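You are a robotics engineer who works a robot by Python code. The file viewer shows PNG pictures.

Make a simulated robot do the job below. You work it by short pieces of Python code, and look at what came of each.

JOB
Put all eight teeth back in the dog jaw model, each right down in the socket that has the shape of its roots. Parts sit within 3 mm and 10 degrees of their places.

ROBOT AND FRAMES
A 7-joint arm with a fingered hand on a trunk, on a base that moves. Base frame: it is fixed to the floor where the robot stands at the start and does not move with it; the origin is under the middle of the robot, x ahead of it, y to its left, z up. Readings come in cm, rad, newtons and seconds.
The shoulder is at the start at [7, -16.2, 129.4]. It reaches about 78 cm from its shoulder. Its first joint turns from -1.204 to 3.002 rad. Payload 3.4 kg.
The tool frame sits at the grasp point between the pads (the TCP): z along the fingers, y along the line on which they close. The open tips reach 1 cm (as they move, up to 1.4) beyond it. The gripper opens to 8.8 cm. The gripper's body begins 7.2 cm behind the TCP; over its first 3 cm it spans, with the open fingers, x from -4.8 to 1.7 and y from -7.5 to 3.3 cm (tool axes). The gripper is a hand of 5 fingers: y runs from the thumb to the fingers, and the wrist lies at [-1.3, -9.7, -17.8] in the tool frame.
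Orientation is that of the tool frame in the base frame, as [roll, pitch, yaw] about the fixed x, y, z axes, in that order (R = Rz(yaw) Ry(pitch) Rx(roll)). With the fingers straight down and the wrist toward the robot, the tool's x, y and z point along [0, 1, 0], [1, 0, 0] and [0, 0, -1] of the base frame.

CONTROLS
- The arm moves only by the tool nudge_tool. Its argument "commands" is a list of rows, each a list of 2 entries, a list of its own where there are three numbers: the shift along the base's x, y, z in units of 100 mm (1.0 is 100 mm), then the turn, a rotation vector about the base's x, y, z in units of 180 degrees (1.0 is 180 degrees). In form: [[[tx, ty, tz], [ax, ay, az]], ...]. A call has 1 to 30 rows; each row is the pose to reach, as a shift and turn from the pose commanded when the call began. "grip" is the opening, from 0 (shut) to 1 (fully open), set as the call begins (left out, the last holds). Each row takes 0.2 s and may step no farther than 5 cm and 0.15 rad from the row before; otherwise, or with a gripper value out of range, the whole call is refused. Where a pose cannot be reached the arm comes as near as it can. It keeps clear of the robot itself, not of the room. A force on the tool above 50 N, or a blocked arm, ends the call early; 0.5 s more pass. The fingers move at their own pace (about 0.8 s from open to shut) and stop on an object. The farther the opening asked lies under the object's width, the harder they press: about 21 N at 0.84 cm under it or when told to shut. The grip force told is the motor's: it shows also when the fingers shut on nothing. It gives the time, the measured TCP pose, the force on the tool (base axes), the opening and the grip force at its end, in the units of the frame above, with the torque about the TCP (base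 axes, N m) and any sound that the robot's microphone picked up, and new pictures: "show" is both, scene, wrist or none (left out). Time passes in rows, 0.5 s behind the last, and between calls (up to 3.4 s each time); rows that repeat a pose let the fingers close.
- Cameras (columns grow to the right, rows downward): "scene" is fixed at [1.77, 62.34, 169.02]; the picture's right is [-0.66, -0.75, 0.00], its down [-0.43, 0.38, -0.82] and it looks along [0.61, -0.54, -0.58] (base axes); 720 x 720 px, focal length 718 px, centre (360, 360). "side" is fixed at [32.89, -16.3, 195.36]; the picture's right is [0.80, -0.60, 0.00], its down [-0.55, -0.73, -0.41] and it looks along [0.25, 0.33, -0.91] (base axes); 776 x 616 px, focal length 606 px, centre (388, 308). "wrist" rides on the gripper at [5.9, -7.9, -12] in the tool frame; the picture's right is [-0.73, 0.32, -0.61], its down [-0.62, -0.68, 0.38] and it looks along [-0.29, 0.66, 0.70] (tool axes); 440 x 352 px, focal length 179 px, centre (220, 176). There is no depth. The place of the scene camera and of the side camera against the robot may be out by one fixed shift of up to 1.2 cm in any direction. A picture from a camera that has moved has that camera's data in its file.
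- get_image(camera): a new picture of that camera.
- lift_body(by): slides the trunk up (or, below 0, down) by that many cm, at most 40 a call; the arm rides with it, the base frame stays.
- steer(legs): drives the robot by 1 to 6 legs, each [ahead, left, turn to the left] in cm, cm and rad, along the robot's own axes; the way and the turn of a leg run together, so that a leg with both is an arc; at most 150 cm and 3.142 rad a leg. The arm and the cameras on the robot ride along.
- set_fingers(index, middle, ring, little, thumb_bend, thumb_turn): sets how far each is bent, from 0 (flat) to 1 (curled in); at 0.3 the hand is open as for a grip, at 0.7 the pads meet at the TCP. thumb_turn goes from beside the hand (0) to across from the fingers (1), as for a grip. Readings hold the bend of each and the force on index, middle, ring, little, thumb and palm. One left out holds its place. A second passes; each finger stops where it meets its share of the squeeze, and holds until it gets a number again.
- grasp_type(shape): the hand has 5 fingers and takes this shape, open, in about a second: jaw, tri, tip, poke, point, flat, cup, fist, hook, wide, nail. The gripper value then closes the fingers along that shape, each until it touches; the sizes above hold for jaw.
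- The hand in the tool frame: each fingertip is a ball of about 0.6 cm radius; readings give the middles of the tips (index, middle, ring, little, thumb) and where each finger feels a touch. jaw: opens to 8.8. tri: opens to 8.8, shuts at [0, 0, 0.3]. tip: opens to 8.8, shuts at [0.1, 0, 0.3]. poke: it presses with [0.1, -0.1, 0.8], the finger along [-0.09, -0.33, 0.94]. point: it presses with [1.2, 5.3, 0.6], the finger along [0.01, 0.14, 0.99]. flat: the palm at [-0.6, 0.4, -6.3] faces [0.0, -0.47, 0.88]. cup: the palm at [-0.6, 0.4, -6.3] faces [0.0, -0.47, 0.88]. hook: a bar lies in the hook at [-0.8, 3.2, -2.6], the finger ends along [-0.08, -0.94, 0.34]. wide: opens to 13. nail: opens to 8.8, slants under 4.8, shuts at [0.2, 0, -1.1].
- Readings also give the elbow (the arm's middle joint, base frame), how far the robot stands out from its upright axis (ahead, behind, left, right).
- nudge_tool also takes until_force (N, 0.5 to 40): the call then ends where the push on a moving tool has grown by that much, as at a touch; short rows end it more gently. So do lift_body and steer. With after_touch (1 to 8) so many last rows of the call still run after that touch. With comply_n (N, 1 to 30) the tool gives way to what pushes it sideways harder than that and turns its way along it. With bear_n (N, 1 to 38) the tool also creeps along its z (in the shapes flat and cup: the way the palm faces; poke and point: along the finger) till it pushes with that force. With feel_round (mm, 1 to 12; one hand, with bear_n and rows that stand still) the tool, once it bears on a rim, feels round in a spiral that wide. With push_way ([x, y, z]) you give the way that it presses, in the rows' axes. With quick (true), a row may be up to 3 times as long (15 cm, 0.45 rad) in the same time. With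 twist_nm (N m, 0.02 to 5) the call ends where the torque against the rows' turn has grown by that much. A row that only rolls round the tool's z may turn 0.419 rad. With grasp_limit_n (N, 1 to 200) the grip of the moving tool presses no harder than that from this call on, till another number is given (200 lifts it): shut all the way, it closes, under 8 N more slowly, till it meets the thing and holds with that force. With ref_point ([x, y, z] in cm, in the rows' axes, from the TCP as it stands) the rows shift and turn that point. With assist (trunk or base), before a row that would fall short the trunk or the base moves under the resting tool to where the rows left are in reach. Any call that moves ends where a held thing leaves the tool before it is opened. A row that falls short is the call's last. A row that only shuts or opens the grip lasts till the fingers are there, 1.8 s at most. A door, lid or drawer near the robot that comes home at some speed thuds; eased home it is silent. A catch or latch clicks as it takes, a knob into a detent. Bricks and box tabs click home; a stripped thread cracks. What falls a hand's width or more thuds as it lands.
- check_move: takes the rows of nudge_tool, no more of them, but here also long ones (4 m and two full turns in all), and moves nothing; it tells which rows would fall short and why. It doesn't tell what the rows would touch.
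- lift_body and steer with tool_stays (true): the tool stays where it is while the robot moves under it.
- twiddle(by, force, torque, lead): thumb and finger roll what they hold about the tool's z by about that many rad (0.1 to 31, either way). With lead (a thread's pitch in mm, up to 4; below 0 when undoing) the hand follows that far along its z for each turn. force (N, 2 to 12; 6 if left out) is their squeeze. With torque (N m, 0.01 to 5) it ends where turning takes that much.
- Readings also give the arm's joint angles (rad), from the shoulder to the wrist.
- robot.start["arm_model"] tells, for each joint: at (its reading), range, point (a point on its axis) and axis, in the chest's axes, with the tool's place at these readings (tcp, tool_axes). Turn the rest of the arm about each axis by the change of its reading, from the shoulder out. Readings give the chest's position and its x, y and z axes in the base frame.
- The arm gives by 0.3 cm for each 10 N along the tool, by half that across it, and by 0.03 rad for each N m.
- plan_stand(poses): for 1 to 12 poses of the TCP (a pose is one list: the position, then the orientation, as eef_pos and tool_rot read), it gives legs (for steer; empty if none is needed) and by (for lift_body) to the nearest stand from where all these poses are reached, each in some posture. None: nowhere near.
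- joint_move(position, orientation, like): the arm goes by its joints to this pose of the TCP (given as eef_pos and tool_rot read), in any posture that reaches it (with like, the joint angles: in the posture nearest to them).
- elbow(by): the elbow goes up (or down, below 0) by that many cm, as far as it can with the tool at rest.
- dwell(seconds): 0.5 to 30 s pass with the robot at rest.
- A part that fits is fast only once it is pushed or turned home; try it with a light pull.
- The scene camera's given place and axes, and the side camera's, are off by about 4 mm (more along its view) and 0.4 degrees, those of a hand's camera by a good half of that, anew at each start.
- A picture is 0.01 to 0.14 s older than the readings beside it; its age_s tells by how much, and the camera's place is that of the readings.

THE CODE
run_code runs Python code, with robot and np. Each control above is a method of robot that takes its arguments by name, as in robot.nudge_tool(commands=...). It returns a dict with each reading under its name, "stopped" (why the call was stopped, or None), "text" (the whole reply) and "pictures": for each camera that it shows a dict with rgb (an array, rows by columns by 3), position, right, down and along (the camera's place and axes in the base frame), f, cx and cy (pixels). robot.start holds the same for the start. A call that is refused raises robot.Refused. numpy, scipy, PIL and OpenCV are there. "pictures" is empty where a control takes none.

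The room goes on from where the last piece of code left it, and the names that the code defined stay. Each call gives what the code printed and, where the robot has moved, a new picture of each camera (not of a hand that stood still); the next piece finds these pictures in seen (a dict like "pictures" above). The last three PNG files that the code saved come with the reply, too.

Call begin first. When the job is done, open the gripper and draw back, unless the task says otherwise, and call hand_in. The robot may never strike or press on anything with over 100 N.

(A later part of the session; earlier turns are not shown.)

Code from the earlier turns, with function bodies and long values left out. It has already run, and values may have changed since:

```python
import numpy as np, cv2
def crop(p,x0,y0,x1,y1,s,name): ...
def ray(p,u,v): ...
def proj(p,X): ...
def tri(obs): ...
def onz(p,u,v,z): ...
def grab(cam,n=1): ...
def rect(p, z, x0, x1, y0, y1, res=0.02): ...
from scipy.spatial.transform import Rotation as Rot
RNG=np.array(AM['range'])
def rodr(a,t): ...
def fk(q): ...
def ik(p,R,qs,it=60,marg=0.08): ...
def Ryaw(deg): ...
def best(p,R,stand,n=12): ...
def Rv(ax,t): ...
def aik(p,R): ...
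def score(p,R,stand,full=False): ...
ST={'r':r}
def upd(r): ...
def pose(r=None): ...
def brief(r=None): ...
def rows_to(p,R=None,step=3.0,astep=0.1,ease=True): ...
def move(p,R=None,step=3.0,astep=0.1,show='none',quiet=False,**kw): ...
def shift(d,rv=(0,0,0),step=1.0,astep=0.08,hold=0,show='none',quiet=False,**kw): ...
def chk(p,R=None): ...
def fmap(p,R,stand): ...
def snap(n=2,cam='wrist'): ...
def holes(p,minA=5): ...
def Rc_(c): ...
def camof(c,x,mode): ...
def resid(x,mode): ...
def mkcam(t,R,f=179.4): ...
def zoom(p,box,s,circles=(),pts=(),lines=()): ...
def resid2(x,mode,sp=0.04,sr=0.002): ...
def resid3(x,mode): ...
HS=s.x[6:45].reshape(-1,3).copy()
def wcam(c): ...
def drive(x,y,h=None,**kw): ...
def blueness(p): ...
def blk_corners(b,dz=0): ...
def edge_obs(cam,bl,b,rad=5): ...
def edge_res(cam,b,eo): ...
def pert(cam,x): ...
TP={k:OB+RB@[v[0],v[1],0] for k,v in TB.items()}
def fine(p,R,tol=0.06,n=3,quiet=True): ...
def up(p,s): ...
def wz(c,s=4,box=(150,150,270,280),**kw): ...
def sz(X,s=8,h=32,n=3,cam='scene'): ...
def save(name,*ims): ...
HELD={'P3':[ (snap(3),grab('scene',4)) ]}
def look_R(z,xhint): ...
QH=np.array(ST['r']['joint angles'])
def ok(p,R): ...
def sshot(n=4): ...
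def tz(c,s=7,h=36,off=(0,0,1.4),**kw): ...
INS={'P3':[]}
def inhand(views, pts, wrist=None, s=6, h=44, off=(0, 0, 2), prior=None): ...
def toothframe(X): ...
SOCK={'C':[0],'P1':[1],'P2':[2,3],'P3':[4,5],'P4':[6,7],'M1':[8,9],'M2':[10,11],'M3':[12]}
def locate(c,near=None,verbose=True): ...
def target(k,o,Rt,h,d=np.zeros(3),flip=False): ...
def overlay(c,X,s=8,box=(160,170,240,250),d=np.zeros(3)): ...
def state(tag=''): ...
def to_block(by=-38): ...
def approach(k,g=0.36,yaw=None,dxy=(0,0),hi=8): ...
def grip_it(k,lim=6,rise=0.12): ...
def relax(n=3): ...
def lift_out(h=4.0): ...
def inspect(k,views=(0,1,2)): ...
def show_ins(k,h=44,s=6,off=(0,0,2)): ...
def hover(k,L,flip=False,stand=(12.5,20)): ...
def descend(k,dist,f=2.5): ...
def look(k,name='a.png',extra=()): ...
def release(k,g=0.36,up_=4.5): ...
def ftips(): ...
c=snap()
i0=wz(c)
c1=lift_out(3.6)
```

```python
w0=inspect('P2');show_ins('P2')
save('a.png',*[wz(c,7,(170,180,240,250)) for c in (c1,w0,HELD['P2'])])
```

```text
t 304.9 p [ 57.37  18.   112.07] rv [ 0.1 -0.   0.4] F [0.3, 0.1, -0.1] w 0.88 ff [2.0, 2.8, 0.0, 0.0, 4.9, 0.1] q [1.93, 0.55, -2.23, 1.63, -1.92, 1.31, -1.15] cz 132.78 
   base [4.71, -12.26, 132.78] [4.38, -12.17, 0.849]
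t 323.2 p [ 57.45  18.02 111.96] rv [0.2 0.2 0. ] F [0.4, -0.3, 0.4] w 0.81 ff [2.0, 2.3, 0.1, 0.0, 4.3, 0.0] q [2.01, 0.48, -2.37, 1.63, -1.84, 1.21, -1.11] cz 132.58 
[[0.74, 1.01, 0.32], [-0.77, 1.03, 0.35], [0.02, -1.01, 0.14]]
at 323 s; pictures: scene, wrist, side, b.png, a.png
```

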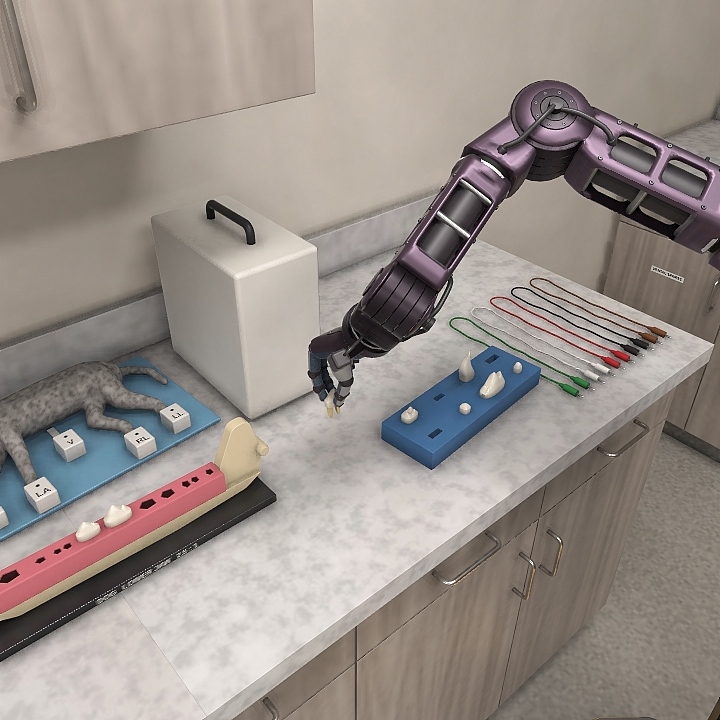

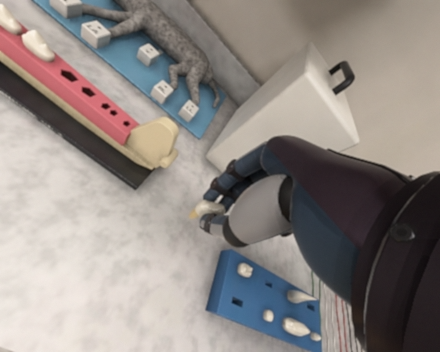

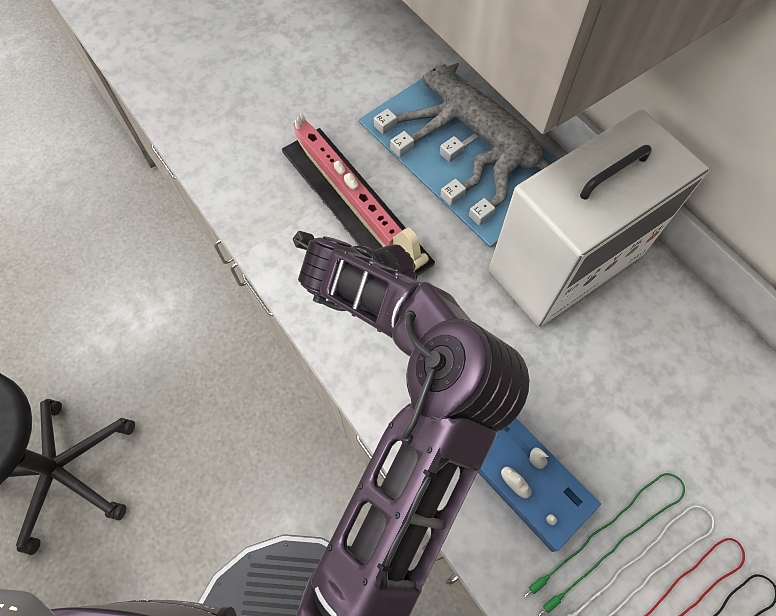

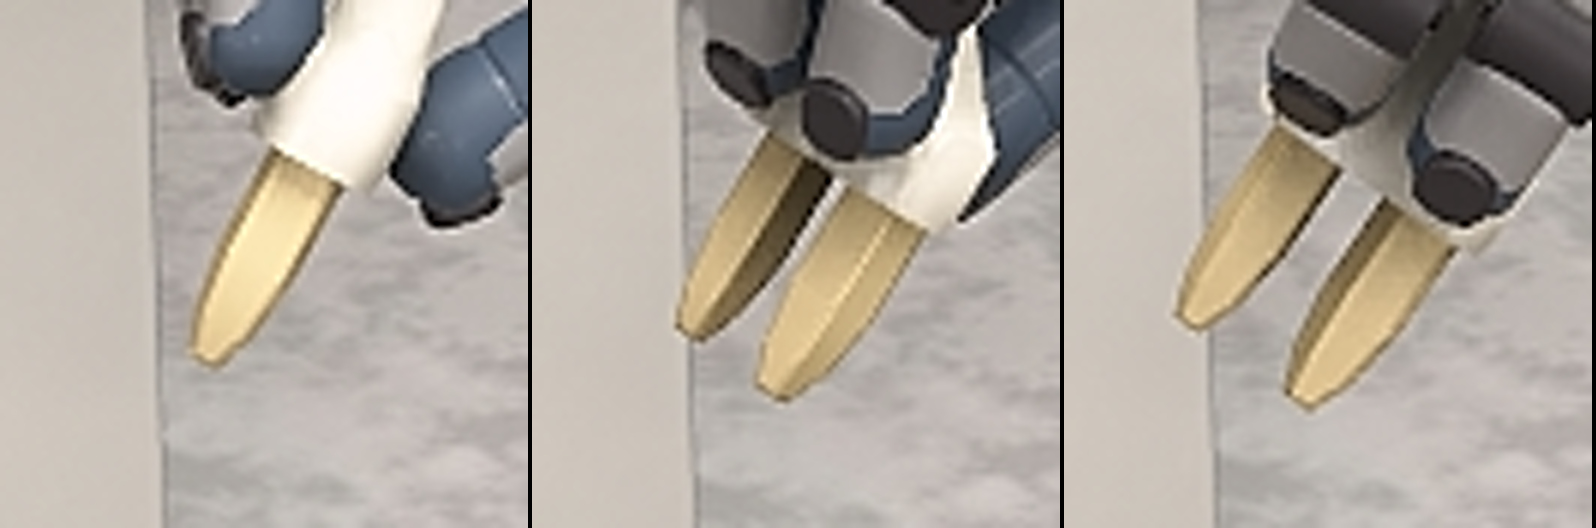

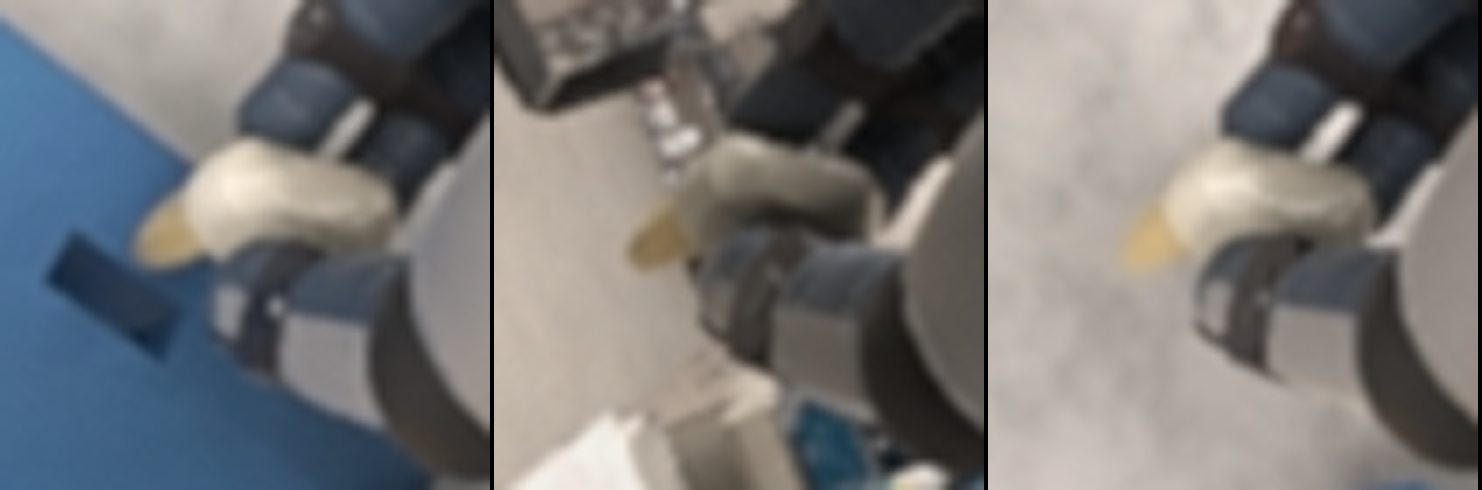

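```python
pts={'ft':{0:(207,359),1:(241,393),2:(237,400)},'rt':{1:(158,333),2:(128,323)},
     'fb':{0:(308,166),1:(355,211),2:(358,220)},'rb':{1:(269,153),2:(245,146)}}
X=inhand(INS['P2'],pts,prior=(np.array([-3.3,-1.5]),2.5))
o,Rt=toothframe(X)
def sols(p,R,stand):
    bx,by,h,cz=stand;Rc=rodr([0,0,1],h);c=np.array([bx,by,cz])
    Q,E=aik(Rc.T@(np.array(p)-c),Rc.T@R)
    if len(Q)==0:return np.zeros((0,7)),np.zeros(0),np.zeros((0,3))
    m=np.minimum(Q-RNG[:,0],RNG[:,1]-Q);m[:,3]=np.minimum(Q[:,3]-.45,2.6-Q[:,3]);m=m.min(1);E=E@Rc.T+c
    m[E[:,2]<115]=-1
    k=m>0;return Q[k],m[k],E[k]
def bottleneck(path,stand,fam=None):
    prev=None
    for p,R in path:
        Q,m,E=sols(p,R,stand)
        if len(Q)==0:return -1,None
        if prev is None:
            v=m.copy()
            if fam is not None: v[np.abs(Q-fam).max(1)>1.1]=-1
        else:
            A=np.abs(Q[:,None]-prev[0][None]).max(2)<0.5
            v=np.minimum(m,np.where(A,prev[1][None],-1).max(1))
        A=np.abs(Q[:,None]-Q[None]).max(2)<0.35
        for it in range(4): v=np.minimum(m,np.where(A,v[None],-1).max(1))
        prev=(Q,v)
        if v.max()<0:return -1,None
    return v.max(),Q[v.argmax()]
res=[]
Pt=TP['P2']+[0,0,6]
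for sgn in(1,-1):
  path=[(Pt,Ryaw(5+sgn*a)) for a in range(0,181,12)]+[(Pt-[0,0,5],Ryaw(185))]
  for by in range(-45,36,8):
    for h in (0,.4,.85,1.2,1.57,1.9):
        for cz in (126,133,140):
            v,q=bottleneck(path,(13,by,h,cz))
            if v>0:res.append((round(v,2),sgn,by,h,cz,q.round(2).tolist(),round(bottleneck(path,(13,by,h,cz),QH)[0],2)))
res.sort(key=lambda a:-a[0])
for r in res[:14]:print(r)
res.sort(key=lambda a:-a[-1]);print()
for r in res[:8]:print(r)
```

```text
cost 3.93 g [-3.8 -1.7] dv [ 0.7 -1.6  0.2  0.4 -1.   1.2]
   ft [ 0.62 -0.21  3.05] wrist px [188.2 217.2]
   rt [-0.57 -0.18  3.  ] wrist px [198.4 223.9]
   fb [ 0.71 -0.07  1.13] wrist px [199.  210.3]
   rb [-0.52 -0.1   1.09] wrist px [209.7 218.5]
root length 1.92 spacing 1.21
origin [ 0.09 -0.08  1.11] rotvec deg (tool) [ 3.2 -2.1  0.2]
(np.float64(0.32), 1, 3, 1.2, 133, [-0.72, 1.9, -0.95, 1.48, -0.07, 0.97, -0.24], -1)
(np.float64(0.28), 1, -29, 1.57, 133, [-0.86, 1.84, -0.44, 1.29, -0.12, 1.11, 0.34], -1)
(np.float64(0.28), 1, 3, 1.2, 140, [0.91, 1.59, -2.24, 1.27, -0.56, 1.04, 0.07], -1)
(np.float64(0.28), 1, 11, 0.85, 133, [-0.86, 1.87, -0.35, 1.4, -0.64, 1.14, 0.1], -1)
(np.float64(0.25), -1, -29, 1.57, 133, [-0.86, 1.84, -0.44, 1.29, -0.12, 1.11, 0.34], -1)
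(np.float64(0.25), -1, 3, 1.2, 133, [1.68, 0.95, 2.31, 1.48, -2.44, -1.12, 2.35], -1)
(np.float64(0.24), 1, -21, 1.57, 133, [-0.81, 1.91, -0.83, 1.42, 0.19, 1.04, -0.04], -1)
(np.float64(0.24), -1, -21, 1.57, 133, [2.33, 1.23, 2.31, 1.42, 0.19, 1.04, -0.04], -1)
(np.float64(0.24), -1, 11, 1.2, 133, [1.56, 1.13, 2.32, 1.33, -2.45, -1.17, 2.24], -1)
(np.float64(0.23), -1, -13, 1.57, 133, [1.85, 1.15, 2.25, 1.46, -2.45, -1.16, 2.57], -1)
(np.float64(0.22), 1, 3, 1.2, 126, [-0.93, 2.19, -1.11, 1.61, 0.37, 1.08, -0.63], -1)
(np.float64(0.22), -1, 11, 0.85, 133, [1.62, 0.66, 2.34, 1.4, -2.45, -1.16, 2.34], -1)
(np.float64(0.22), -1, 19, 0.85, 126, [1.96, 0.87, 2.17, 1.38, 0.36, 1.17, -0.79], -1)
(np.float64(0.21), 1, -5, 1.2, 133, [-0.92, 2.02, -0.65, 1.53, -0.03, 0.95, -0.1], -1)

(np.float64(0.04), -1, -21, 0.85, 140, [1.39, 0.66, -2.47, 0.97, -0.47, 1.2, 0.55], np.float64(0.04))
(np.float64(0.03), -1, -29, 1.2, 140, [1.36, 0.93, -2.46, 0.96, -0.37, 1.18, 0.54], np.float64(0.03))
(np.float64(0.03), -1, -5, 0.4, 140, [1.4, 0.41, -2.5, 0.91, -0.59, 1.3, 0.4], np.float64(0.03))
(np.float64(0.01), -1, -13, 0.85, 140, [1.45, 0.87, -2.51, 1.18, -0.57, 1.12, 0.5], np.float64(0.01))
(np.float64(0.02), -1, 3, 0.4, 140, [1.43, 0.59, -2.52, 1.01, -0.66, 1.26, 0.31], np.float64(0.0))
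(np.float64(0.32), 1, 3, 1.2, 133, [-0.72, 1.9, -0.95, 1.48, -0.07, 0.97, -0.24], -1)
(np.float64(0.28), 1, -29, 1.57, 133, [-0.86, 1.84, -0.44, 1.29, -0.12, 1.11, 0.34], -1)
(np.float64(0.28), 1, 3, 1.2, 140, [0.91, 1.59, -2.24, 1.27, -0.56, 1.04, 0.07], -1)
at 323 s; pictures: none, as the robot has not moved
```

```python
QB=np.array([-0.72,1.9,-0.95,1.48,-0.07,0.97,-0.24])
def famsol(p,R,stand,q,tol=1.3):
    Q,m,E=sols(p,R,stand)
    if len(Q)==0:return None
    dd=np.abs(Q-q).max(1);k=dd<tol
    if not k.any():return None
    i=np.argmax(np.where(k,m-0.1*dd,-9));return Q[i],m[i],E[i]
for stand in ((13,3,1.2,133),(13,3,1.2,138)):
  print(stand)
  for k in ('P2','M2','M1','M3','P1'):
    for h in (1,6,14):
        s_=famsol(TP[k]+[0,0,h],Ryaw(185),stand,QB);print(k,h,None if s_ is None else [np.round(a,2).tolist() for a in s_])
q=QB
for y in range(185,-10,-20):
    s_=famsol(TP['P2']+[0,0,7],Ryaw(y),(13,3,1.2,135),q,.8);q=s_[0];print(y,[np.round(a,2).tolist() for a in s_])
```

```text
(13, 3, 1.2, 133)
P2 1 [[-0.72, 1.9, -0.95, 1.48, -0.07, 0.97, -0.24], 0.43, [60.85, -1.2, 137.79]]
P2 6 [[-0.63, 2.05, -1.11, 1.58, 0.03, 1.01, -0.35], 0.41, [60.16, 0.87, 141.93]]
P2 14 [[-0.4, 2.24, -1.31, 1.67, -0.02, 1.13, -0.34], 0.29, [57.45, 1.0, 148.29]]
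M2 1 [[-0.7, 1.93, -0.73, 1.56, -0.25, 0.94, 0.06], 0.45, [60.88, -0.1, 138.53]]
M2 6 [[-0.59, 2.09, -0.9, 1.66, -0.12, 0.97, -0.04], 0.44, [59.85, 1.78, 143.11]]
M2 14 [[-0.34, 2.27, -1.08, 1.76, -0.14, 1.11, -0.03], 0.3, [56.8, 1.35, 149.43]]
M1 1 [[-0.46, 1.84, -1.38, 1.56, -0.01, 0.85, -0.48], 0.56, [60.1, -4.57, 137.83]]
M1 6 [[-0.48, 1.99, -1.45, 1.66, 0.09, 0.9, -0.59], 0.51, [59.74, -2.36, 141.71]]
M1 14 [[-0.6, 2.2, -1.55, 1.75, 0.26, 1.04, -0.82], 0.37, [58.7, 2.4, 146.07]]
M3 1 [[-0.54, 1.92, -1.12, 1.71, -0.13, 0.78, -0.22], 0.62, [60.34, -2.22, 139.51]]
M3 6 [[-0.25, 2.05, -1.33, 1.81, -0.24, 0.85, -0.14], 0.52, [58.62, -3.47, 144.2]]
M3 14 [[-0.18, 2.28, -1.41, 1.91, -0.19, 0.98, -0.21], 0.28, [55.43, -1.98, 150.71]]
P1 1 [[-0.71, 1.72, -1.4, 1.32, 0.24, 0.99, -0.78], 0.42, [60.03, -6.03, 134.16]]
P1 6 [[-0.48, 1.85, -1.66, 1.43, 0.22, 1.02, -0.82], 0.39, [59.88, -5.06, 138.3]]
P1 14 [[-0.18, 2.07, -1.88, 1.53, 0.04, 1.11, -0.76], 0.31, [57.58, -5.3, 145.39]]
(13, 3, 1.2, 138)
P2 1 [[-0.57, 1.68, -0.88, 1.34, -0.4, 0.99, -0.02], 0.42, [60.21, -5.53, 137.99]]
P2 6 [[-0.72, 1.9, -0.95, 1.48, -0.07, 0.97, -0.24], 0.43, [60.85, -1.2, 142.79]]
P2 14 [[-0.59, 2.13, -1.19, 1.62, 0.07, 1.05, -0.39], 0.37, [59.46, 1.89, 149.22]]
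M2 1 [[-0.48, 1.64, -0.68, 1.43, -0.67, 1.04, 0.33], 0.38, [60.19, -5.59, 137.22]]
M2 6 [[-0.7, 1.93, -0.73, 1.56, -0.25, 0.94, 0.06], 0.45, [60.88, -0.1, 143.53]]
M2 14 [[-0.44, 2.14, -0.99, 1.71, -0.16, 1.02, -0.01], 0.39, [58.81, 0.98, 150.6]]
M1 1 [[-0.46, 1.69, -1.29, 1.42, -0.13, 0.84, -0.37], 0.57, [59.88, -6.53, 138.46]]
M1 6 [[-0.46, 1.84, -1.38, 1.56, -0.01, 0.85, -0.48], 0.56, [60.1, -4.57, 142.83]]
M1 14 [[-0.47, 2.07, -1.5, 1.7, 0.11, 0.94, -0.64], 0.47, [59.2, -1.28, 148.92]]
M3 1 [[-0.37, 1.73, -1.15, 1.58, -0.39, 0.79, -0.01], 0.62, [60.11, -5.7, 139.79]]
M3 6 [[-0.54, 1.92, -1.12, 1.71, -0.13, 0.78, -0.22], 0.62, [60.34, -2.22, 144.51]]
M3 14 [[-0.13, 2.13, -1.4, 1.86, -0.3, 0.9, -0.1], 0.44, [57.22, -4.25, 151.79]]
P1 1 None
P1 6 [[-0.71, 1.72, -1.4, 1.32, 0.24, 0.99, -0.78], 0.42, [60.03, -6.03, 139.16]]
P1 14 [[-0.33, 1.93, -1.78, 1.48, 0.15, 1.04, -0.8], 0.37, [59.21, -5.15, 146.08]]
185 [[-0.69, 2.03, -1.07, 1.56, 0.05, 1.0, -0.36], 0.42, [60.44, 1.04, 143.02]]
165 [[-0.42, 1.95, -1.27, 1.5, 0.13, 1.07, -0.14], 0.34, [59.85, -3.0, 142.84]]
145 [[-0.19, 1.92, -1.5, 1.5, 0.29, 1.09, -0.0], 0.33, [59.16, -5.56, 142.81]]
125 [[0.5, 1.98, -1.94, 1.54, 0.16, 0.98, 0.36], 0.44, [55.99, -12.18, 143.12]]
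105 [[0.55, 2.02, -2.05, 1.62, 0.42, 0.87, 0.4], 0.52, [54.97, -13.3, 143.95]]
85 [[0.34, 2.01, -2.03, 1.74, 0.92, 0.84, 0.24], 0.53, [55.84, -11.39, 144.9]]
65 [[0.24, 2.02, -2.03, 1.88, 1.34, 0.84, 0.15], 0.54, [56.15, -10.44, 145.48]]
45 [[0.11, 2.01, -1.96, 2.02, 1.76, 0.88, 0.08], 0.53, [56.8, -9.02, 145.68]]
25 [[-0.05, 2.01, -1.83, 2.15, 2.14, 0.95, 0.08], 0.45, [57.73, -7.04, 145.53]]
5 [[-0.27, 2.01, -1.61, 2.26, 2.51, 1.01, 0.17], 0.34, [58.75, -4.43, 145.2]]
at 323 s; pictures: none, as the robot has not moved
```

```python
def turn_to(h):
    a=ST['r']['chest axes'][0];r=upd(robot.steer(legs=[[0,0,h-np.arctan2(a[1],a[0])]]));brief()
def eul(R):return Rot.from_matrix(R).as_euler('xyz').tolist()
move([60,14,117],Ryaw(0),step=2)
turn_to(1.2);drive(12.6,3)
s_=famsol([58,-8,113],Ryaw(125),(13,3,1.2,ST['r']['chest position'][2]),np.array([0.5,1.98,-1.94,1.54,0.16,0.98,0.36]));print(s_)
try:
    r=upd(robot.joint_move(position=[58,-8,113],orientation=eul(Ryaw(125)),like=s_[0].tolist()));print(r['text'])
except robot.Refused as e:print('refused',e)
```

```text
t 324.7 p [ 60.08  13.93 117.1 ] rv [-0.1 -0.1  0. ] F [0.1, 0.8, -0.4] w 0.84 ff [2.5, 2.9, 0.0, 0.1, 5.3, 0.1] q [2.16, 0.63, -2.39, 1.7, -1.81, 1.25, -1.24] cz 132.6 
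t 326.3 p [ 47.87  31.07 117.14] rv [-0.1 -0.2 19.8] F [-0.6, 0.2, -0.2] w 0.83 ff [2.5, 2.8, 0.0, 0.0, 5.2, 0.1] q [2.16, 0.63, -2.39, 1.7, -1.81, 1.25, -1.24] cz 132.6 
t 328.3 p [ 56.09  46.56 116.96] rv [-0.2 -0.2 19.7] F [0.8, -0.1, -0.3] w 0.9 ff [2.4, 3.0, 0.0, 0.0, 5.1, 0.1] q [2.16, 0.63, -2.39, 1.7, -1.81, 1.25, -1.24] cz 132.43 
   base [12.79, 3.3, 132.43] [12.3, 3.4, 1.192]
(array([-0.04432338,  2.34270549, -1.75329419,  1.85561466,  0.45142941,
        1.17005094,  0.08387385]), np.float64(0.2229245144519374), array([ 53.16571517,  -4.73045899, 151.97827531]))
refused it found no way there; nothing moved
at 328 s; pictures: scene, wrist, side
```

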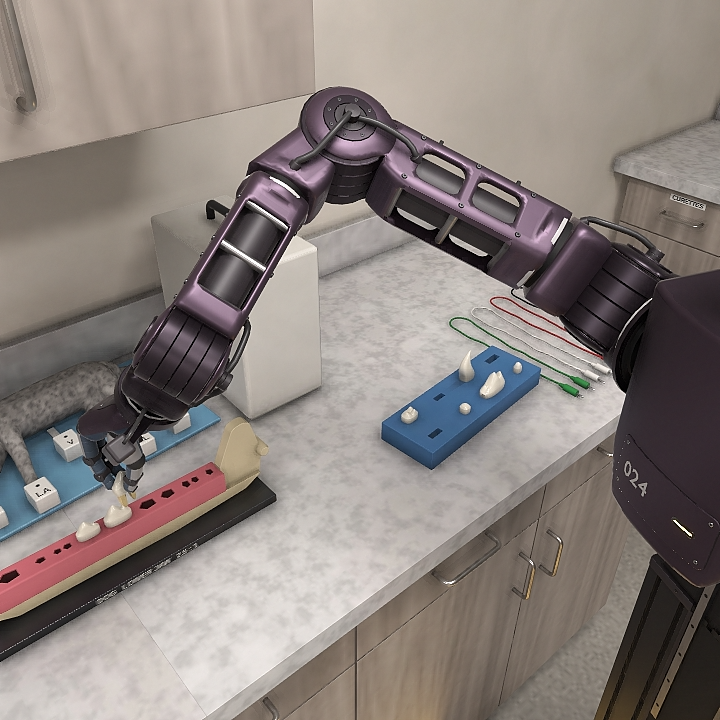

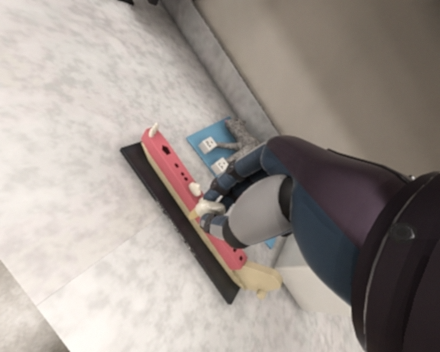

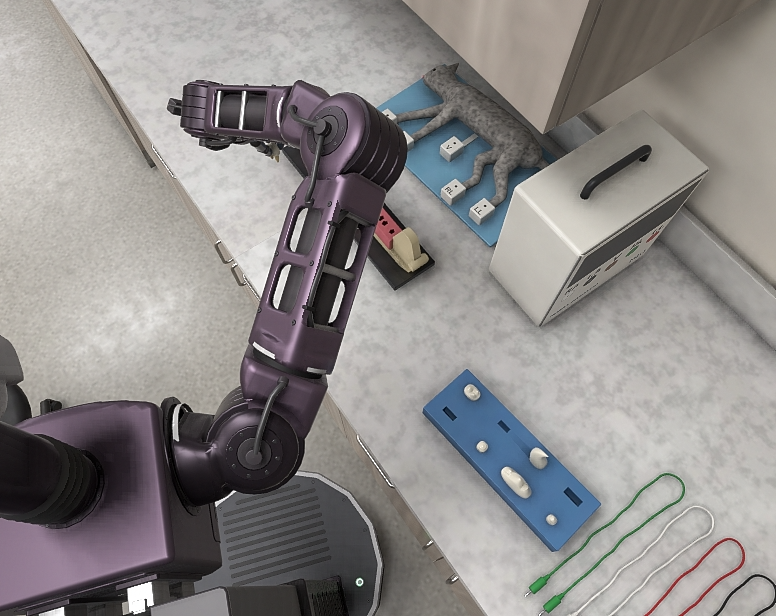

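```python
def cur_stand():
    r=ST['r'];a=r['chest axes'][0];return (r['chest position'][0],r['chest position'][1],np.arctan2(a[1],a[0]),r['chest position'][2])
def path_rows(wps,step=4.5,astep=.14):
    p0,R0=pose();rows=[];pp,RR=p0,R0
    for p,R in wps:
        d=np.array(p,float)-pp;rv=Rot.from_matrix(R@RR.T).as_rotvec()
        n=max(1,int(np.ceil(max(np.linalg.norm(d)/step,np.linalg.norm(rv)/astep))))
        for s in np.arange(1,n+1)/n:
            rows.append([((pp+d*s-p0)/10).tolist(),((Rot.from_rotvec(rv*s)*Rot.from_matrix(RR@R0.T)).as_rotvec()/np.pi).tolist()])
        pp,RR=np.array(p,float),R
    return rows
def chkp(wps,**kw):
    rows=path_rows(wps,**kw);t=robot.check_move(commands=rows)['text'];print(len(rows),t.split('\n')[0])
for cz in (132.4,140):
  st=cur_stand()[:3]+(cz,);q=np.array(ST['r']['joint angles'])
  for p,y in (([56,44,112],45),([56,40,110],75),([56,36,108],100),([56,28,106],115),([56,20,105],125),([56,12,104],125),([57,4,104],125),([58,-4,104],125),([62,-8,103],125),([62,-8,103],155),([62,-8,103],185)):
    s_=famsol(p,Ryaw(y),st,q,.9)
    if s_ is None:print(p,y,None);continue
    q=s_[0];print(p,y,[np.round(a,2).tolist() for a in s_])
chkp([([56,36,108],Ryaw(100)),([56,12,104],Ryaw(125)),([62,-8,103],Ryaw(125)),([62,-8,103],Ryaw(185))],step=6,astep=.25)
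```

```text
[56, 44, 112] 45 [[2.0, 0.91, -2.26, 1.9, -2.13, 1.08, -1.55], 0.31, [59.0, 13.55, 139.45]]
[56, 40, 110] 75 [[1.68, 1.23, -1.87, 1.98, -2.09, 0.89, -2.3], 0.52, [61.36, 5.44, 132.94]]
[56, 36, 108] 100 None
[56, 28, 106] 115 None
[56, 20, 105] 125 None
[56, 12, 104] 125 None
[57, 4, 104] 125 None
[58, -4, 104] 125 None
[62, -8, 103] 125 None
[62, -8, 103] 155 None
[62, -8, 103] 185 None
[56, 44, 112] 45 [[1.76, 0.89, -2.21, 1.84, -2.33, 1.03, -1.44], 0.35, [59.19, 15.12, 142.38]]
[56, 40, 110] 75 [[1.35, 1.19, -1.74, 1.9, -2.31, 0.78, -2.21], 0.56, [61.1, 6.39, 136.52]]
[56, 36, 108] 100 [[1.87, 1.19, -2.49, 1.84, -1.8, 0.28, -2.92], 0.08, [61.29, 5.91, 141.67]]
[56, 28, 106] 115 None
[56, 20, 105] 125 None
[56, 12, 104] 125 None
[57, 4, 104] 125 None
[58, -4, 104] 125 None
[62, -8, 103] 125 None
[62, -8, 103] 155 None
[62, -8, 103] 185 None
20 would fall short: row 7, 8, 9, 10, 11, 12, 13, 14, 15, 16, 17, 18, 19, 20 (row 7: joint 3, 7 at its end (1 is at the shoulder); short by 4.9 cm and 0.105 rad; another posture of the arm reaches the last pose; with assist the robot looks for a place from which the rows are in reach)
at 328 s; pictures: scene, wrist, side
```

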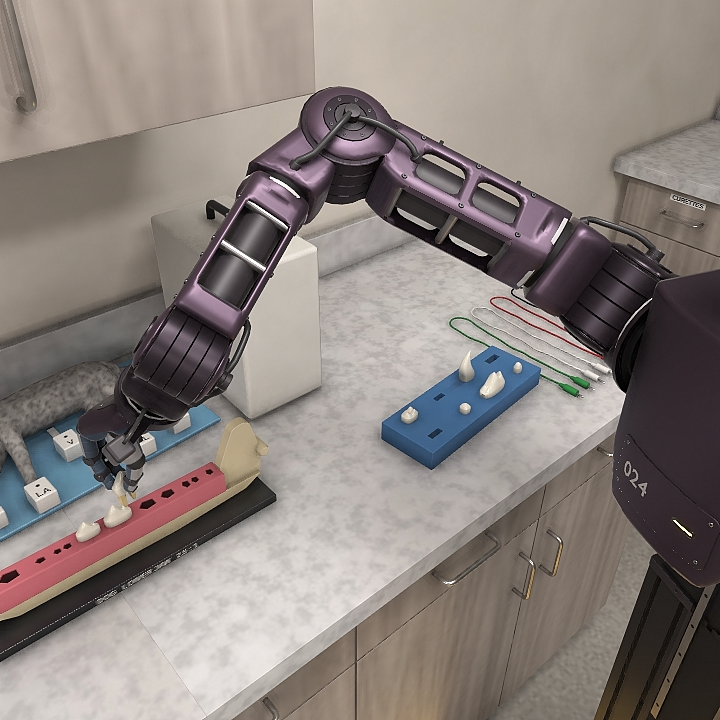

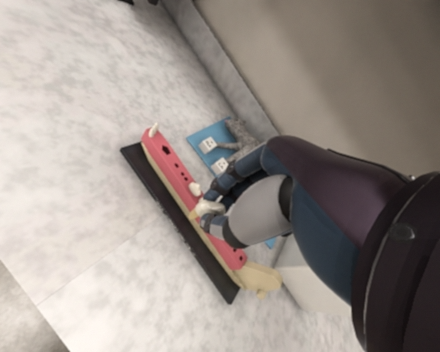

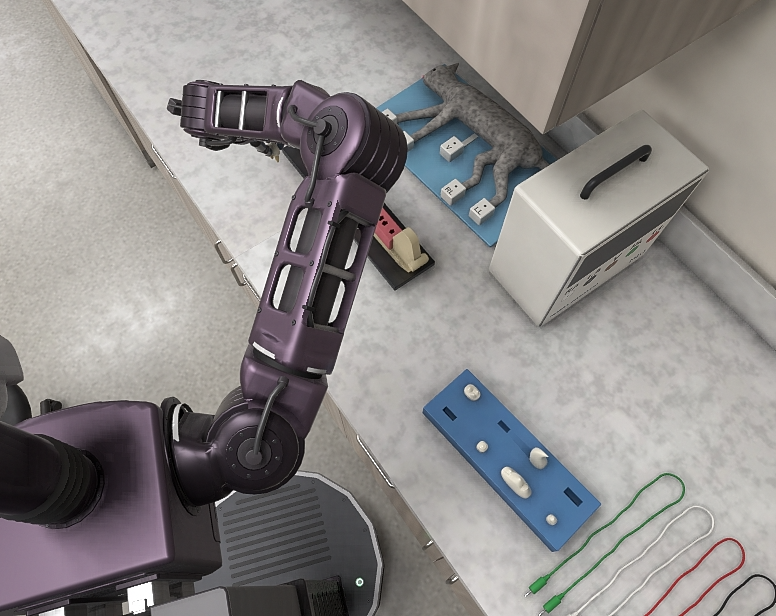

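```python
def wfk(q,stand):
    Rc=rodr([0,0,1],stand[2]);c=np.array([stand[0],stand[1],stand[3]]);p,R,pts,_=fk(q);return Rc@p+c,Rc@R,pts@Rc.T+c
def jline(qa,qb,stand):
    F=[wfk(qa+(qb-qa)*s,stand) for s in np.linspace(0,1,11)];P=np.array([f[0] for f in F]);a,b_=P[0],P[-1];d=b_-a
    t=np.clip((P-a)@d/max(d@d,1e-6),0,1);dev=np.linalg.norm(P-a-t[:,None]*d,axis=1).max()
    return round(dev,1),round(min(a[2],b_[2])-P[:,2].min(),1),round(P[:,0].min(),1),round(max(P[:,0].max(),max(f[2][5,0] for f in F)),1),round(max(f[1][2,2] for f in F),2)
st=cur_stand()[:3]+(138,);qA=np.array(ST['r']['joint angles'])
res=[]
As=[]
for p in ([56,44,112],[58,34,112],[60,26,112]):
    for y in (20,-10,-40,50):
        s_=famsol(p,Ryaw(y),st,qA,.8)
        if s_ is not None and s_[1]>.08:As.append((p,y,s_[0],s_[1]))
for a in As:print(a[0],a[1],a[2].round(2),round(a[3],2))
for p in ([56,20,112],[56,8,112],[58,-4,112]):
    for y in (-60,-90,-120,-150,180,150):
        Q,m,E=sols(p,Ryaw(y),st)
        for qb,mb in zip(Q[::2],m[::2]):
            if mb<.15 or qb[5]<0 or abs(qb[4])>1.6 or abs(qb[6])>1.6 or qb[0]>1.2:continue
            for a in As:
                j=jline(a[2],qb,st);res.append((j[0]+2*j[1],j,a[0],a[1],p,y,qb.round(2).tolist()))
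res.sort(key=lambda a:a[0])
for r in res[:12]:print(str(r).replace('np.float64',''))
```

```text
[56, 44, 112] 20 [ 1.88  0.72 -2.33  1.79 -2.11  1.24 -1.05] 0.18
[56, 44, 112] 50 [ 1.76  0.96 -2.12  1.87 -2.3   1.03 -1.6 ] 0.39
[58, 34, 112] 20 [ 1.98  1.05 -2.42  2.13 -2.29  1.32 -1.04] 0.09
[58, 34, 112] 50 [ 1.81  1.31 -2.17  2.15 -2.41  1.06 -1.68] 0.35
((13.600000000000001), ((4.8), (4.4), (56.0), (65.0), (-0.71)), [58, 34, 112], 50, [56, 8, 112], 150, [1.19, 2.02, -1.67, 2.01, -0.89, 1.12, 1.38])
((14.3), ((4.9), (4.7), (54.9), (65.0), (-0.64)), [58, 34, 112], 50, [56, 20, 112], 150, [0.1, 1.78, -0.61, 1.91, -0.75, 0.91, 1.51])
((16.5), ((5.7), (5.4), (54.4), (65.0), (-0.63)), [58, 34, 112], 50, [56, 20, 112], 150, [-0.16, 1.9, -0.48, 1.91, -0.56, 0.82, 1.35])
((16.799999999999997), ((5.6), (5.6), (55.9), (65.0), (-0.7)), [58, 34, 112], 50, [56, 8, 112], 150, [0.87, 2.01, -1.5, 2.01, -0.75, 1.0, 1.25])
((16.8), ((6.2), (5.3), (56.0), (65.0), (-0.72)), [56, 44, 112], 50, [56, 8, 112], 150, [1.19, 2.02, -1.67, 2.01, -0.89, 1.12, 1.38])
((17.5), ((6.1), (5.7), (56.0), (65.8), (-0.73)), [58, 34, 112], 50, [56, 20, 112], 180, [-0.58, 1.84, 0.06, 1.79, -0.74, 1.18, 1.13])
((18.0), ((6.0), (6.0), (56.0), (58.2), (-0.86)), [58, 34, 112], 50, [56, 8, 112], -90, [-0.45, 2.13, -0.32, 2.28, -1.41, 1.25, 0.26])
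((18.4), ((6.2), (6.1), (55.8), (65.0), (-0.83)), [58, 34, 112], 20, [56, 8, 112], 150, [1.19, 2.02, -1.67, 2.01, -0.89, 1.12, 1.38])
((18.5), ((6.5), (6.0), (53.9), (65.1), (-0.62)), [58, 34, 112], 50, [56, 20, 112], 150, [-0.31, 2.02, -0.45, 1.91, -0.33, 0.75, 1.16])
((18.6), ((6.2), (6.2), (56.0), (65.7), (-0.76)), [58, 34, 112], 50, [56, 8, 112], 180, [0.57, 1.91, -1.18, 1.96, -0.84, 1.22, 0.96])
((18.9), ((6.5), (6.2), (56.0), (66.2), (-0.73)), [58, 34, 112], 50, [56, 20, 112], 180, [-0.58, 1.97, -0.06, 1.79, -0.59, 1.09, 1.01])
((18.9), ((6.3), (6.3), (56.0), (58.9), (-0.85)), [58, 34, 112], 50, [56, 8, 112], -90, [-0.53, 2.27, -0.35, 2.28, -1.35, 1.08, 0.23])
at 328 s; pictures: none, as the robot has not moved
```

```python
upd(robot.lift_body(by=142-ST['r']['chest position'][2]));brief()
print(ok([58,34,116],Ryaw(50))[1][:200])
move([58,34,116],Ryaw(50),step=2.5)
QA_=np.array(ST['r']['joint angles']);QT=np.array([1.19,2.02,-1.67,2.01,-0.89,1.12,1.38]);print(jline(QA_,QT,cur_stand()))
try:
    r=upd(robot.joint_move(position=[56,8,116],orientation=eul(Ryaw(150)),like=QT.tolist()));brief();print(r['elbow'],r['fingertips'])
except robot.Refused as e:print('refused',e)
```

```text
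t 330.1 p [ 56.09  46.45 126.57] rv [-0.2 -0.2 19.7] F [-0.2, -0.2, 0.1] w 0.9 ff [2.3, 3.0, 0.0, 0.0, 5.2, 0.0] q [2.15, 0.63, -2.39, 1.7, -1.81, 1.24, -1.24] cz 142.31 
every row is in reach
fingertips at the last pose, as now bent (base frame): [[58.0, 35.2, 115.7], [59.1, 34.2, 115.8], [59.3, 32.4, 121.6], [60.0, 31.7, 122.0], [57.2, 33.2, 115.9]]
t 332.1 p [ 57.84  33.95 116.21] rv [ 0.2 -0.1 50. ] F [-0.2, -0.8, -0.3] w 0.9 ff [2.4, 2.8, 0.0, 0.0, 5.0, 0.0] q [1.9, 1.29, -2.26, 2.16, -2.41, 1.05, -1.65] cz 141.8 
(np.float64(5.0), np.float64(4.6), np.float64(56.0), np.float64(65.0), np.float64(-0.71))
refused it found no way there; nothing moved
at 332 s; pictures: scene, wrist, side
```

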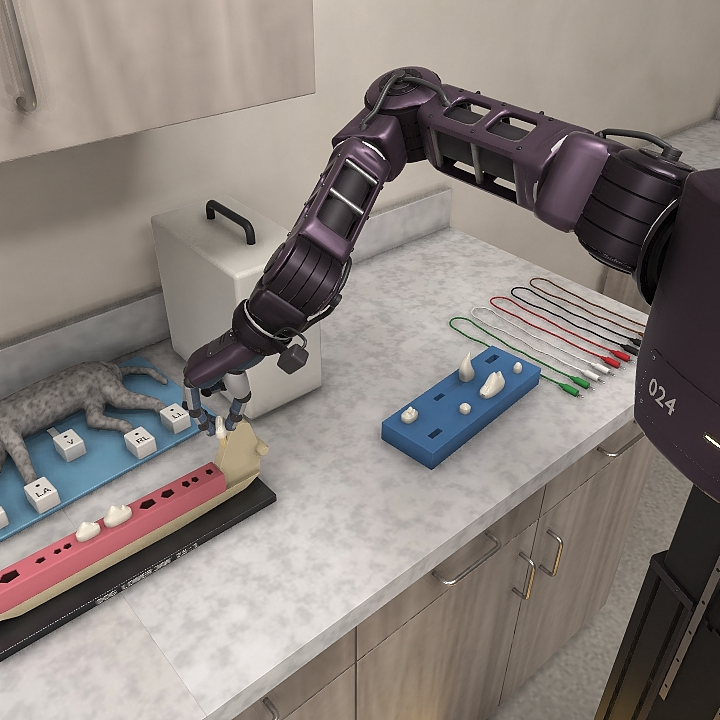

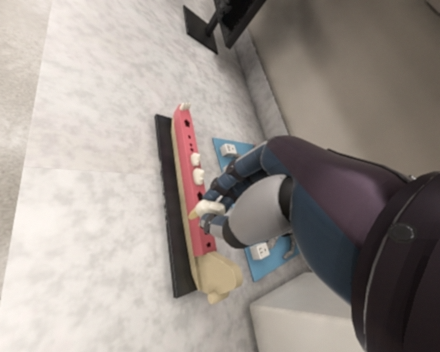

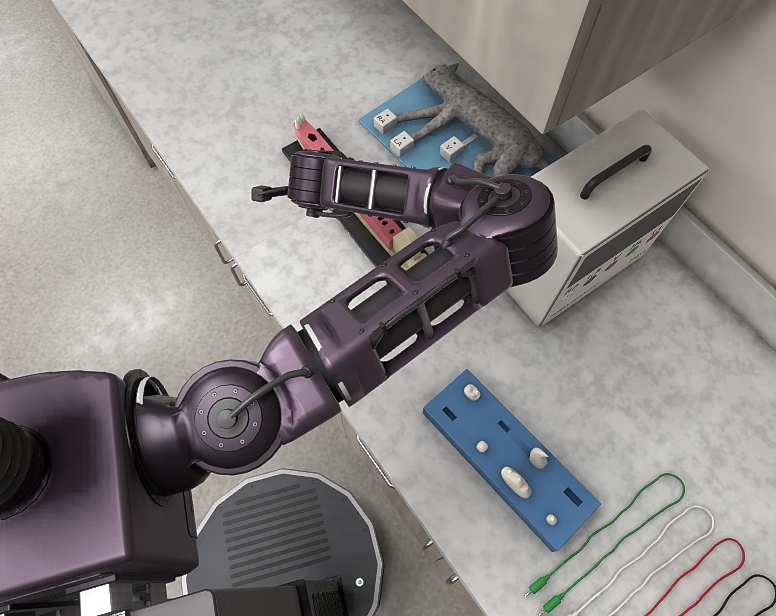

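```python
drive(5,-2)
st=cur_stand();qA=np.array(ST['r']['joint angles']);p0=pose()[0];cands=[]
for dp in ([0,-26,0],[0,-26,6],[0,-14,0],[0,-14,6],[-2,-26,12],[2,-36,6],[-4,-14,12]):
    for y in (-90,-120,-150,180,150):
        p=p0+dp;Q,m,E=sols(p,Ryaw(y),st)
        for qb,mb in zip(Q[::2],m[::2]):
            if mb<.15 or qb[5]<0 or abs(qb[4])>1.6 or abs(qb[6])>1.6 or qb[0]>1.2:continue
            j=jline(qA,qb,st);cands.append((j[0]+3*j[1]-5*mb,j,p,y,qb))
cands.sort(key=lambda a:a[0]);tried=set()
for sc,j,p,y,qb in cands:
    key=(tuple(p.round()),y)
    if key in tried:continue
    tried.add(key);print(np.array(j),p.round(),y,qb.round(2),end=' ')
    try:
        r=upd(robot.joint_move(position=p.tolist(),orientation=eul(Ryaw(y)),like=qb.tolist()));print();brief();print(r['elbow'],r['fingertips']);break
    except robot.Refused as e:print('refused',e)
    if len(tried)>7:break
```

```text
t 333.8 p [ 50.17  28.74 116.21] rv [ 0.2 -0.1 49.9] F [0.2, 1.0, 0.3] w 0.73 ff [2.2, 2.4, 0.0, 0.1, 4.7, 0.1] q [1.9, 1.29, -2.26, 2.15, -2.4, 1.05, -1.66] cz 141.9 
   base [4.89, -1.97, 141.9] [4.76, -1.79, 1.197]
[ 7.3   2.2  46.2  55.7  -0.63] [ 46.  15. 128.] 150 [ 0.24  2.06 -0.52  2.03 -0.5   1.04  1.57] refused it found no way there; nothing moved
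[ 5.8   2.9  48.4  59.2  -0.67] [ 50.  15. 122.] 150 [ 0.33  1.82 -0.64  1.86 -0.72  1.12  1.58] refused it found no way there; nothing moved
[ 4.5   4.4  48.2  59.2  -0.67] [ 50.  15. 116.] 150 [ 0.49  1.69 -0.88  1.83 -0.85  1.06  1.57] refused it found no way there; nothing moved
[ 7.2   4.4  49.   59.2  -0.72] [ 50.   3. 122.] 150 [ 0.83  2.09 -1.28  1.96 -0.66  1.19  1.28] refused it found no way there; nothing moved
[ 5.3   5.1  49.6  59.2  -0.72] [ 50.   3. 116.] 150 [ 1.14  1.99 -1.62  1.92 -0.84  1.16  1.32] refused it found no way there; nothing moved
[ 9.6   4.1  48.2  57.2  -0.69] [ 48.   3. 128.] 150 [ 0.59  2.29 -1.07  2.04 -0.44  1.19  1.2 ] refused it found no way there; nothing moved
[12.1   4.1  46.2  57.8  -0.71] [ 46.  15. 128.] 180 [-0.17  2.21 -0.27  1.91 -0.36  1.25  1.03] refused it found no way there; nothing moved
[ 8.9   5.6  48.4  52.1  -0.84] [ 50.   3. 122.] -90 [-0.25  2.34 -0.45  2.26 -1.2   1.22  0.02] refused it found no way there; nothing moved
at 334 s; pictures: scene, wrist, side
```

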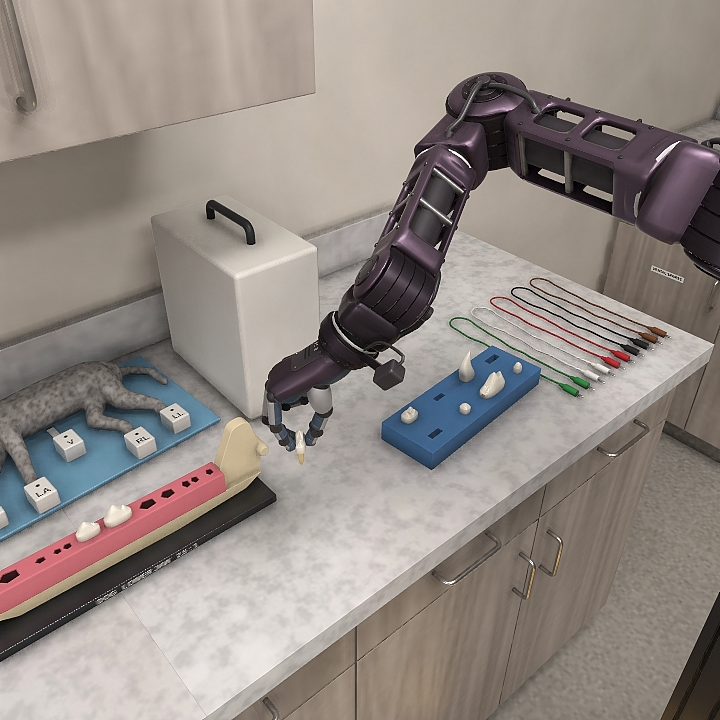

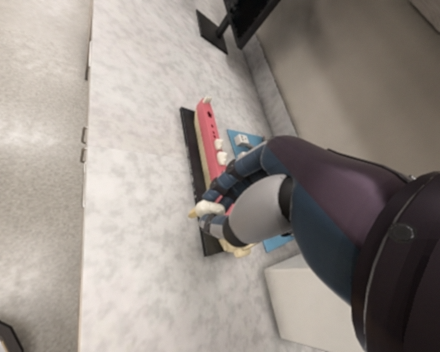

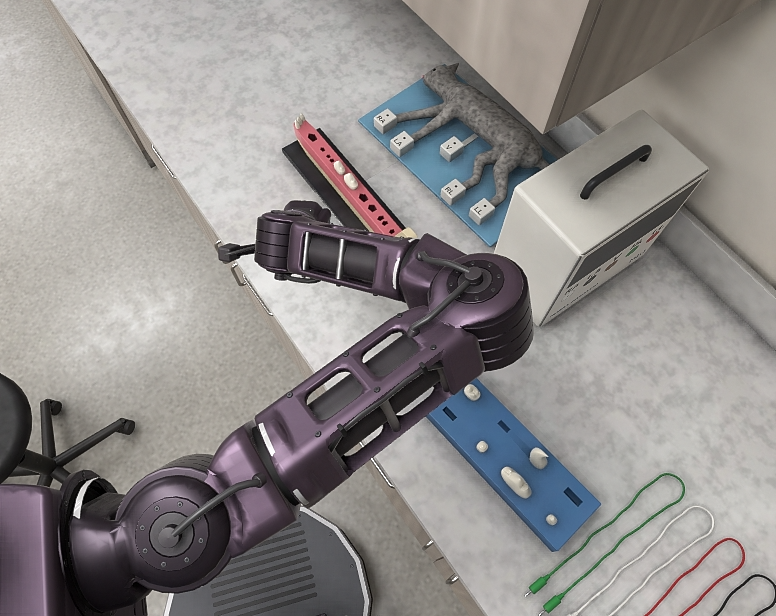

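```python
def jwps(qs,stand,n=12):
    out=[]
    for qa,qb in zip(qs[:-1],qs[1:]):
        for s in np.linspace(0,1,n+1)[1:]:
            p,R,_=wfk(qa+(qb-qa)*s,stand);out.append((p,R))
    return out
tried=set()
for sc,j,p,y,qb in cands:
    key=(tuple(p.round()),y)
    if key in tried:continue
    tried.add(key);print(np.array(j),p.round(),y,qb.round(2))
    chkp(jwps([qA,qb],st,26),step=10,astep=.5)
    if len(tried)>9:break
```

```text
[ 7.3   2.2  46.2  55.7  -0.63] [ 46.  15. 128.] 150 [ 0.24  2.06 -0.52  2.03 -0.5   1.04  1.57]
26 would fall short: row 17, 18, 19, 20, 21, 22 (row 17: joint 5, 7 at its end (1 is at the shoulder); short by 0.2 cm and 1.117 rad; another posture of the arm reaches the last pose; with assist the robot looks for a place from which the rows are in reach)
[ 5.8   2.9  48.4  59.2  -0.67] [ 50.  15. 122.] 150 [ 0.33  1.82 -0.64  1.86 -0.72  1.12  1.58]
26 would fall short: row 17, 18, 19, 20, 21, 22, 23 (row 17: joint 5, 7 at its end (1 is at the shoulder); short by 0.2 cm and 1.169 rad; another posture of the arm reaches the last pose; with assist the robot looks for a place from which the rows are in reach)
[ 4.5   4.4  48.2  59.2  -0.67] [ 50.  15. 116.] 150 [ 0.49  1.69 -0.88  1.83 -0.85  1.06  1.57]
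26 would fall short: row 18, 19, 20, 21, 22, 23 (row 18: joint 5, 7 at its end (1 is at the shoulder); short by 0.3 cm and 1.047 rad; another posture of the arm reaches the last pose; with assist the robot looks for a place from which the rows are in reach)
[ 7.2   4.4  49.   59.2  -0.72] [ 50.   3. 122.] 150 [ 0.83  2.09 -1.28  1.96 -0.66  1.19  1.28]
26 would fall short: row 17, 18, 19, 20, 21, 22, 23, 24, 25 (row 17: joint 5, 7 at its end (1 is at the shoulder); short by 0.4 cm and 1.449 rad; another posture of the arm reaches the last pose; with assist the robot looks for a place from which the rows are in reach)
[ 5.3   5.1  49.6  59.2  -0.72] [ 50.   3. 116.] 150 [ 1.14  1.99 -1.62  1.92 -0.84  1.16  1.32]
26 would fall short: row 18, 19, 20, 21, 22, 23, 24, 25 (row 18: joint 5, 7 at its end (1 is at the shoulder); short by 0.4 cm and 1.292 rad; another posture of the arm reaches the last pose; with assist the robot looks for a place from which the rows are in reach)
[ 9.6   4.1  48.2  57.2  -0.69] [ 48.   3. 128.] 150 [ 0.59  2.29 -1.07  2.04 -0.44  1.19  1.2 ]
26 would fall short: row 17, 18, 19, 20, 21, 22, 23, 24, 25, 26 (row 17: joint 5, 7 at its end (1 is at the shoulder); short by 0.4 cm and 1.414 rad; another posture of the arm reaches the last pose; with assist the robot looks for a place from which the rows are in reach)
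[12.1   4.1  46.2  57.8  -0.71] [ 46.  15. 128.] 180 [-0.17  2.21 -0.27  1.91 -0.36  1.25  1.03]
26 would fall short: row 18, 19, 20, 21, 22, 23, 24, 25, 26 (row 18: joint 5, 7 at its end (1 is at the shoulder); short by 0.3 cm and 1.239 rad; another posture of the arm reaches the last pose; with assist the robot looks for a place from which the rows are in reach)
[ 8.9   5.6  48.4  52.1  -0.84] [ 50.   3. 122.] -90 [-0.25  2.34 -0.45  2.26 -1.2   1.22  0.02]
26 every row is in reach
[ 6.8   6.7  48.6  60.1  -0.74] [ 50.  15. 116.] 180 [-0.61  1.92  0.01  1.7  -0.63  1.19  1.01]
26 would fall short: row 19, 20, 21, 22, 23, 24, 25 (row 19: joint 5, 7 at its end (1 is at the shoulder); short by 0.2 cm and 1.169 rad; another posture of the arm reaches the last pose; with assist the robot looks for a place from which the rows are in reach)
[ 6.9   6.8  48.1  51.8  -0.86] [ 50.   3. 116.] -90 [-0.42  2.14 -0.35  2.21 -1.39  1.25  0.17]
26 every row is in reach
at 334 s; pictures: scene, wrist, side
```

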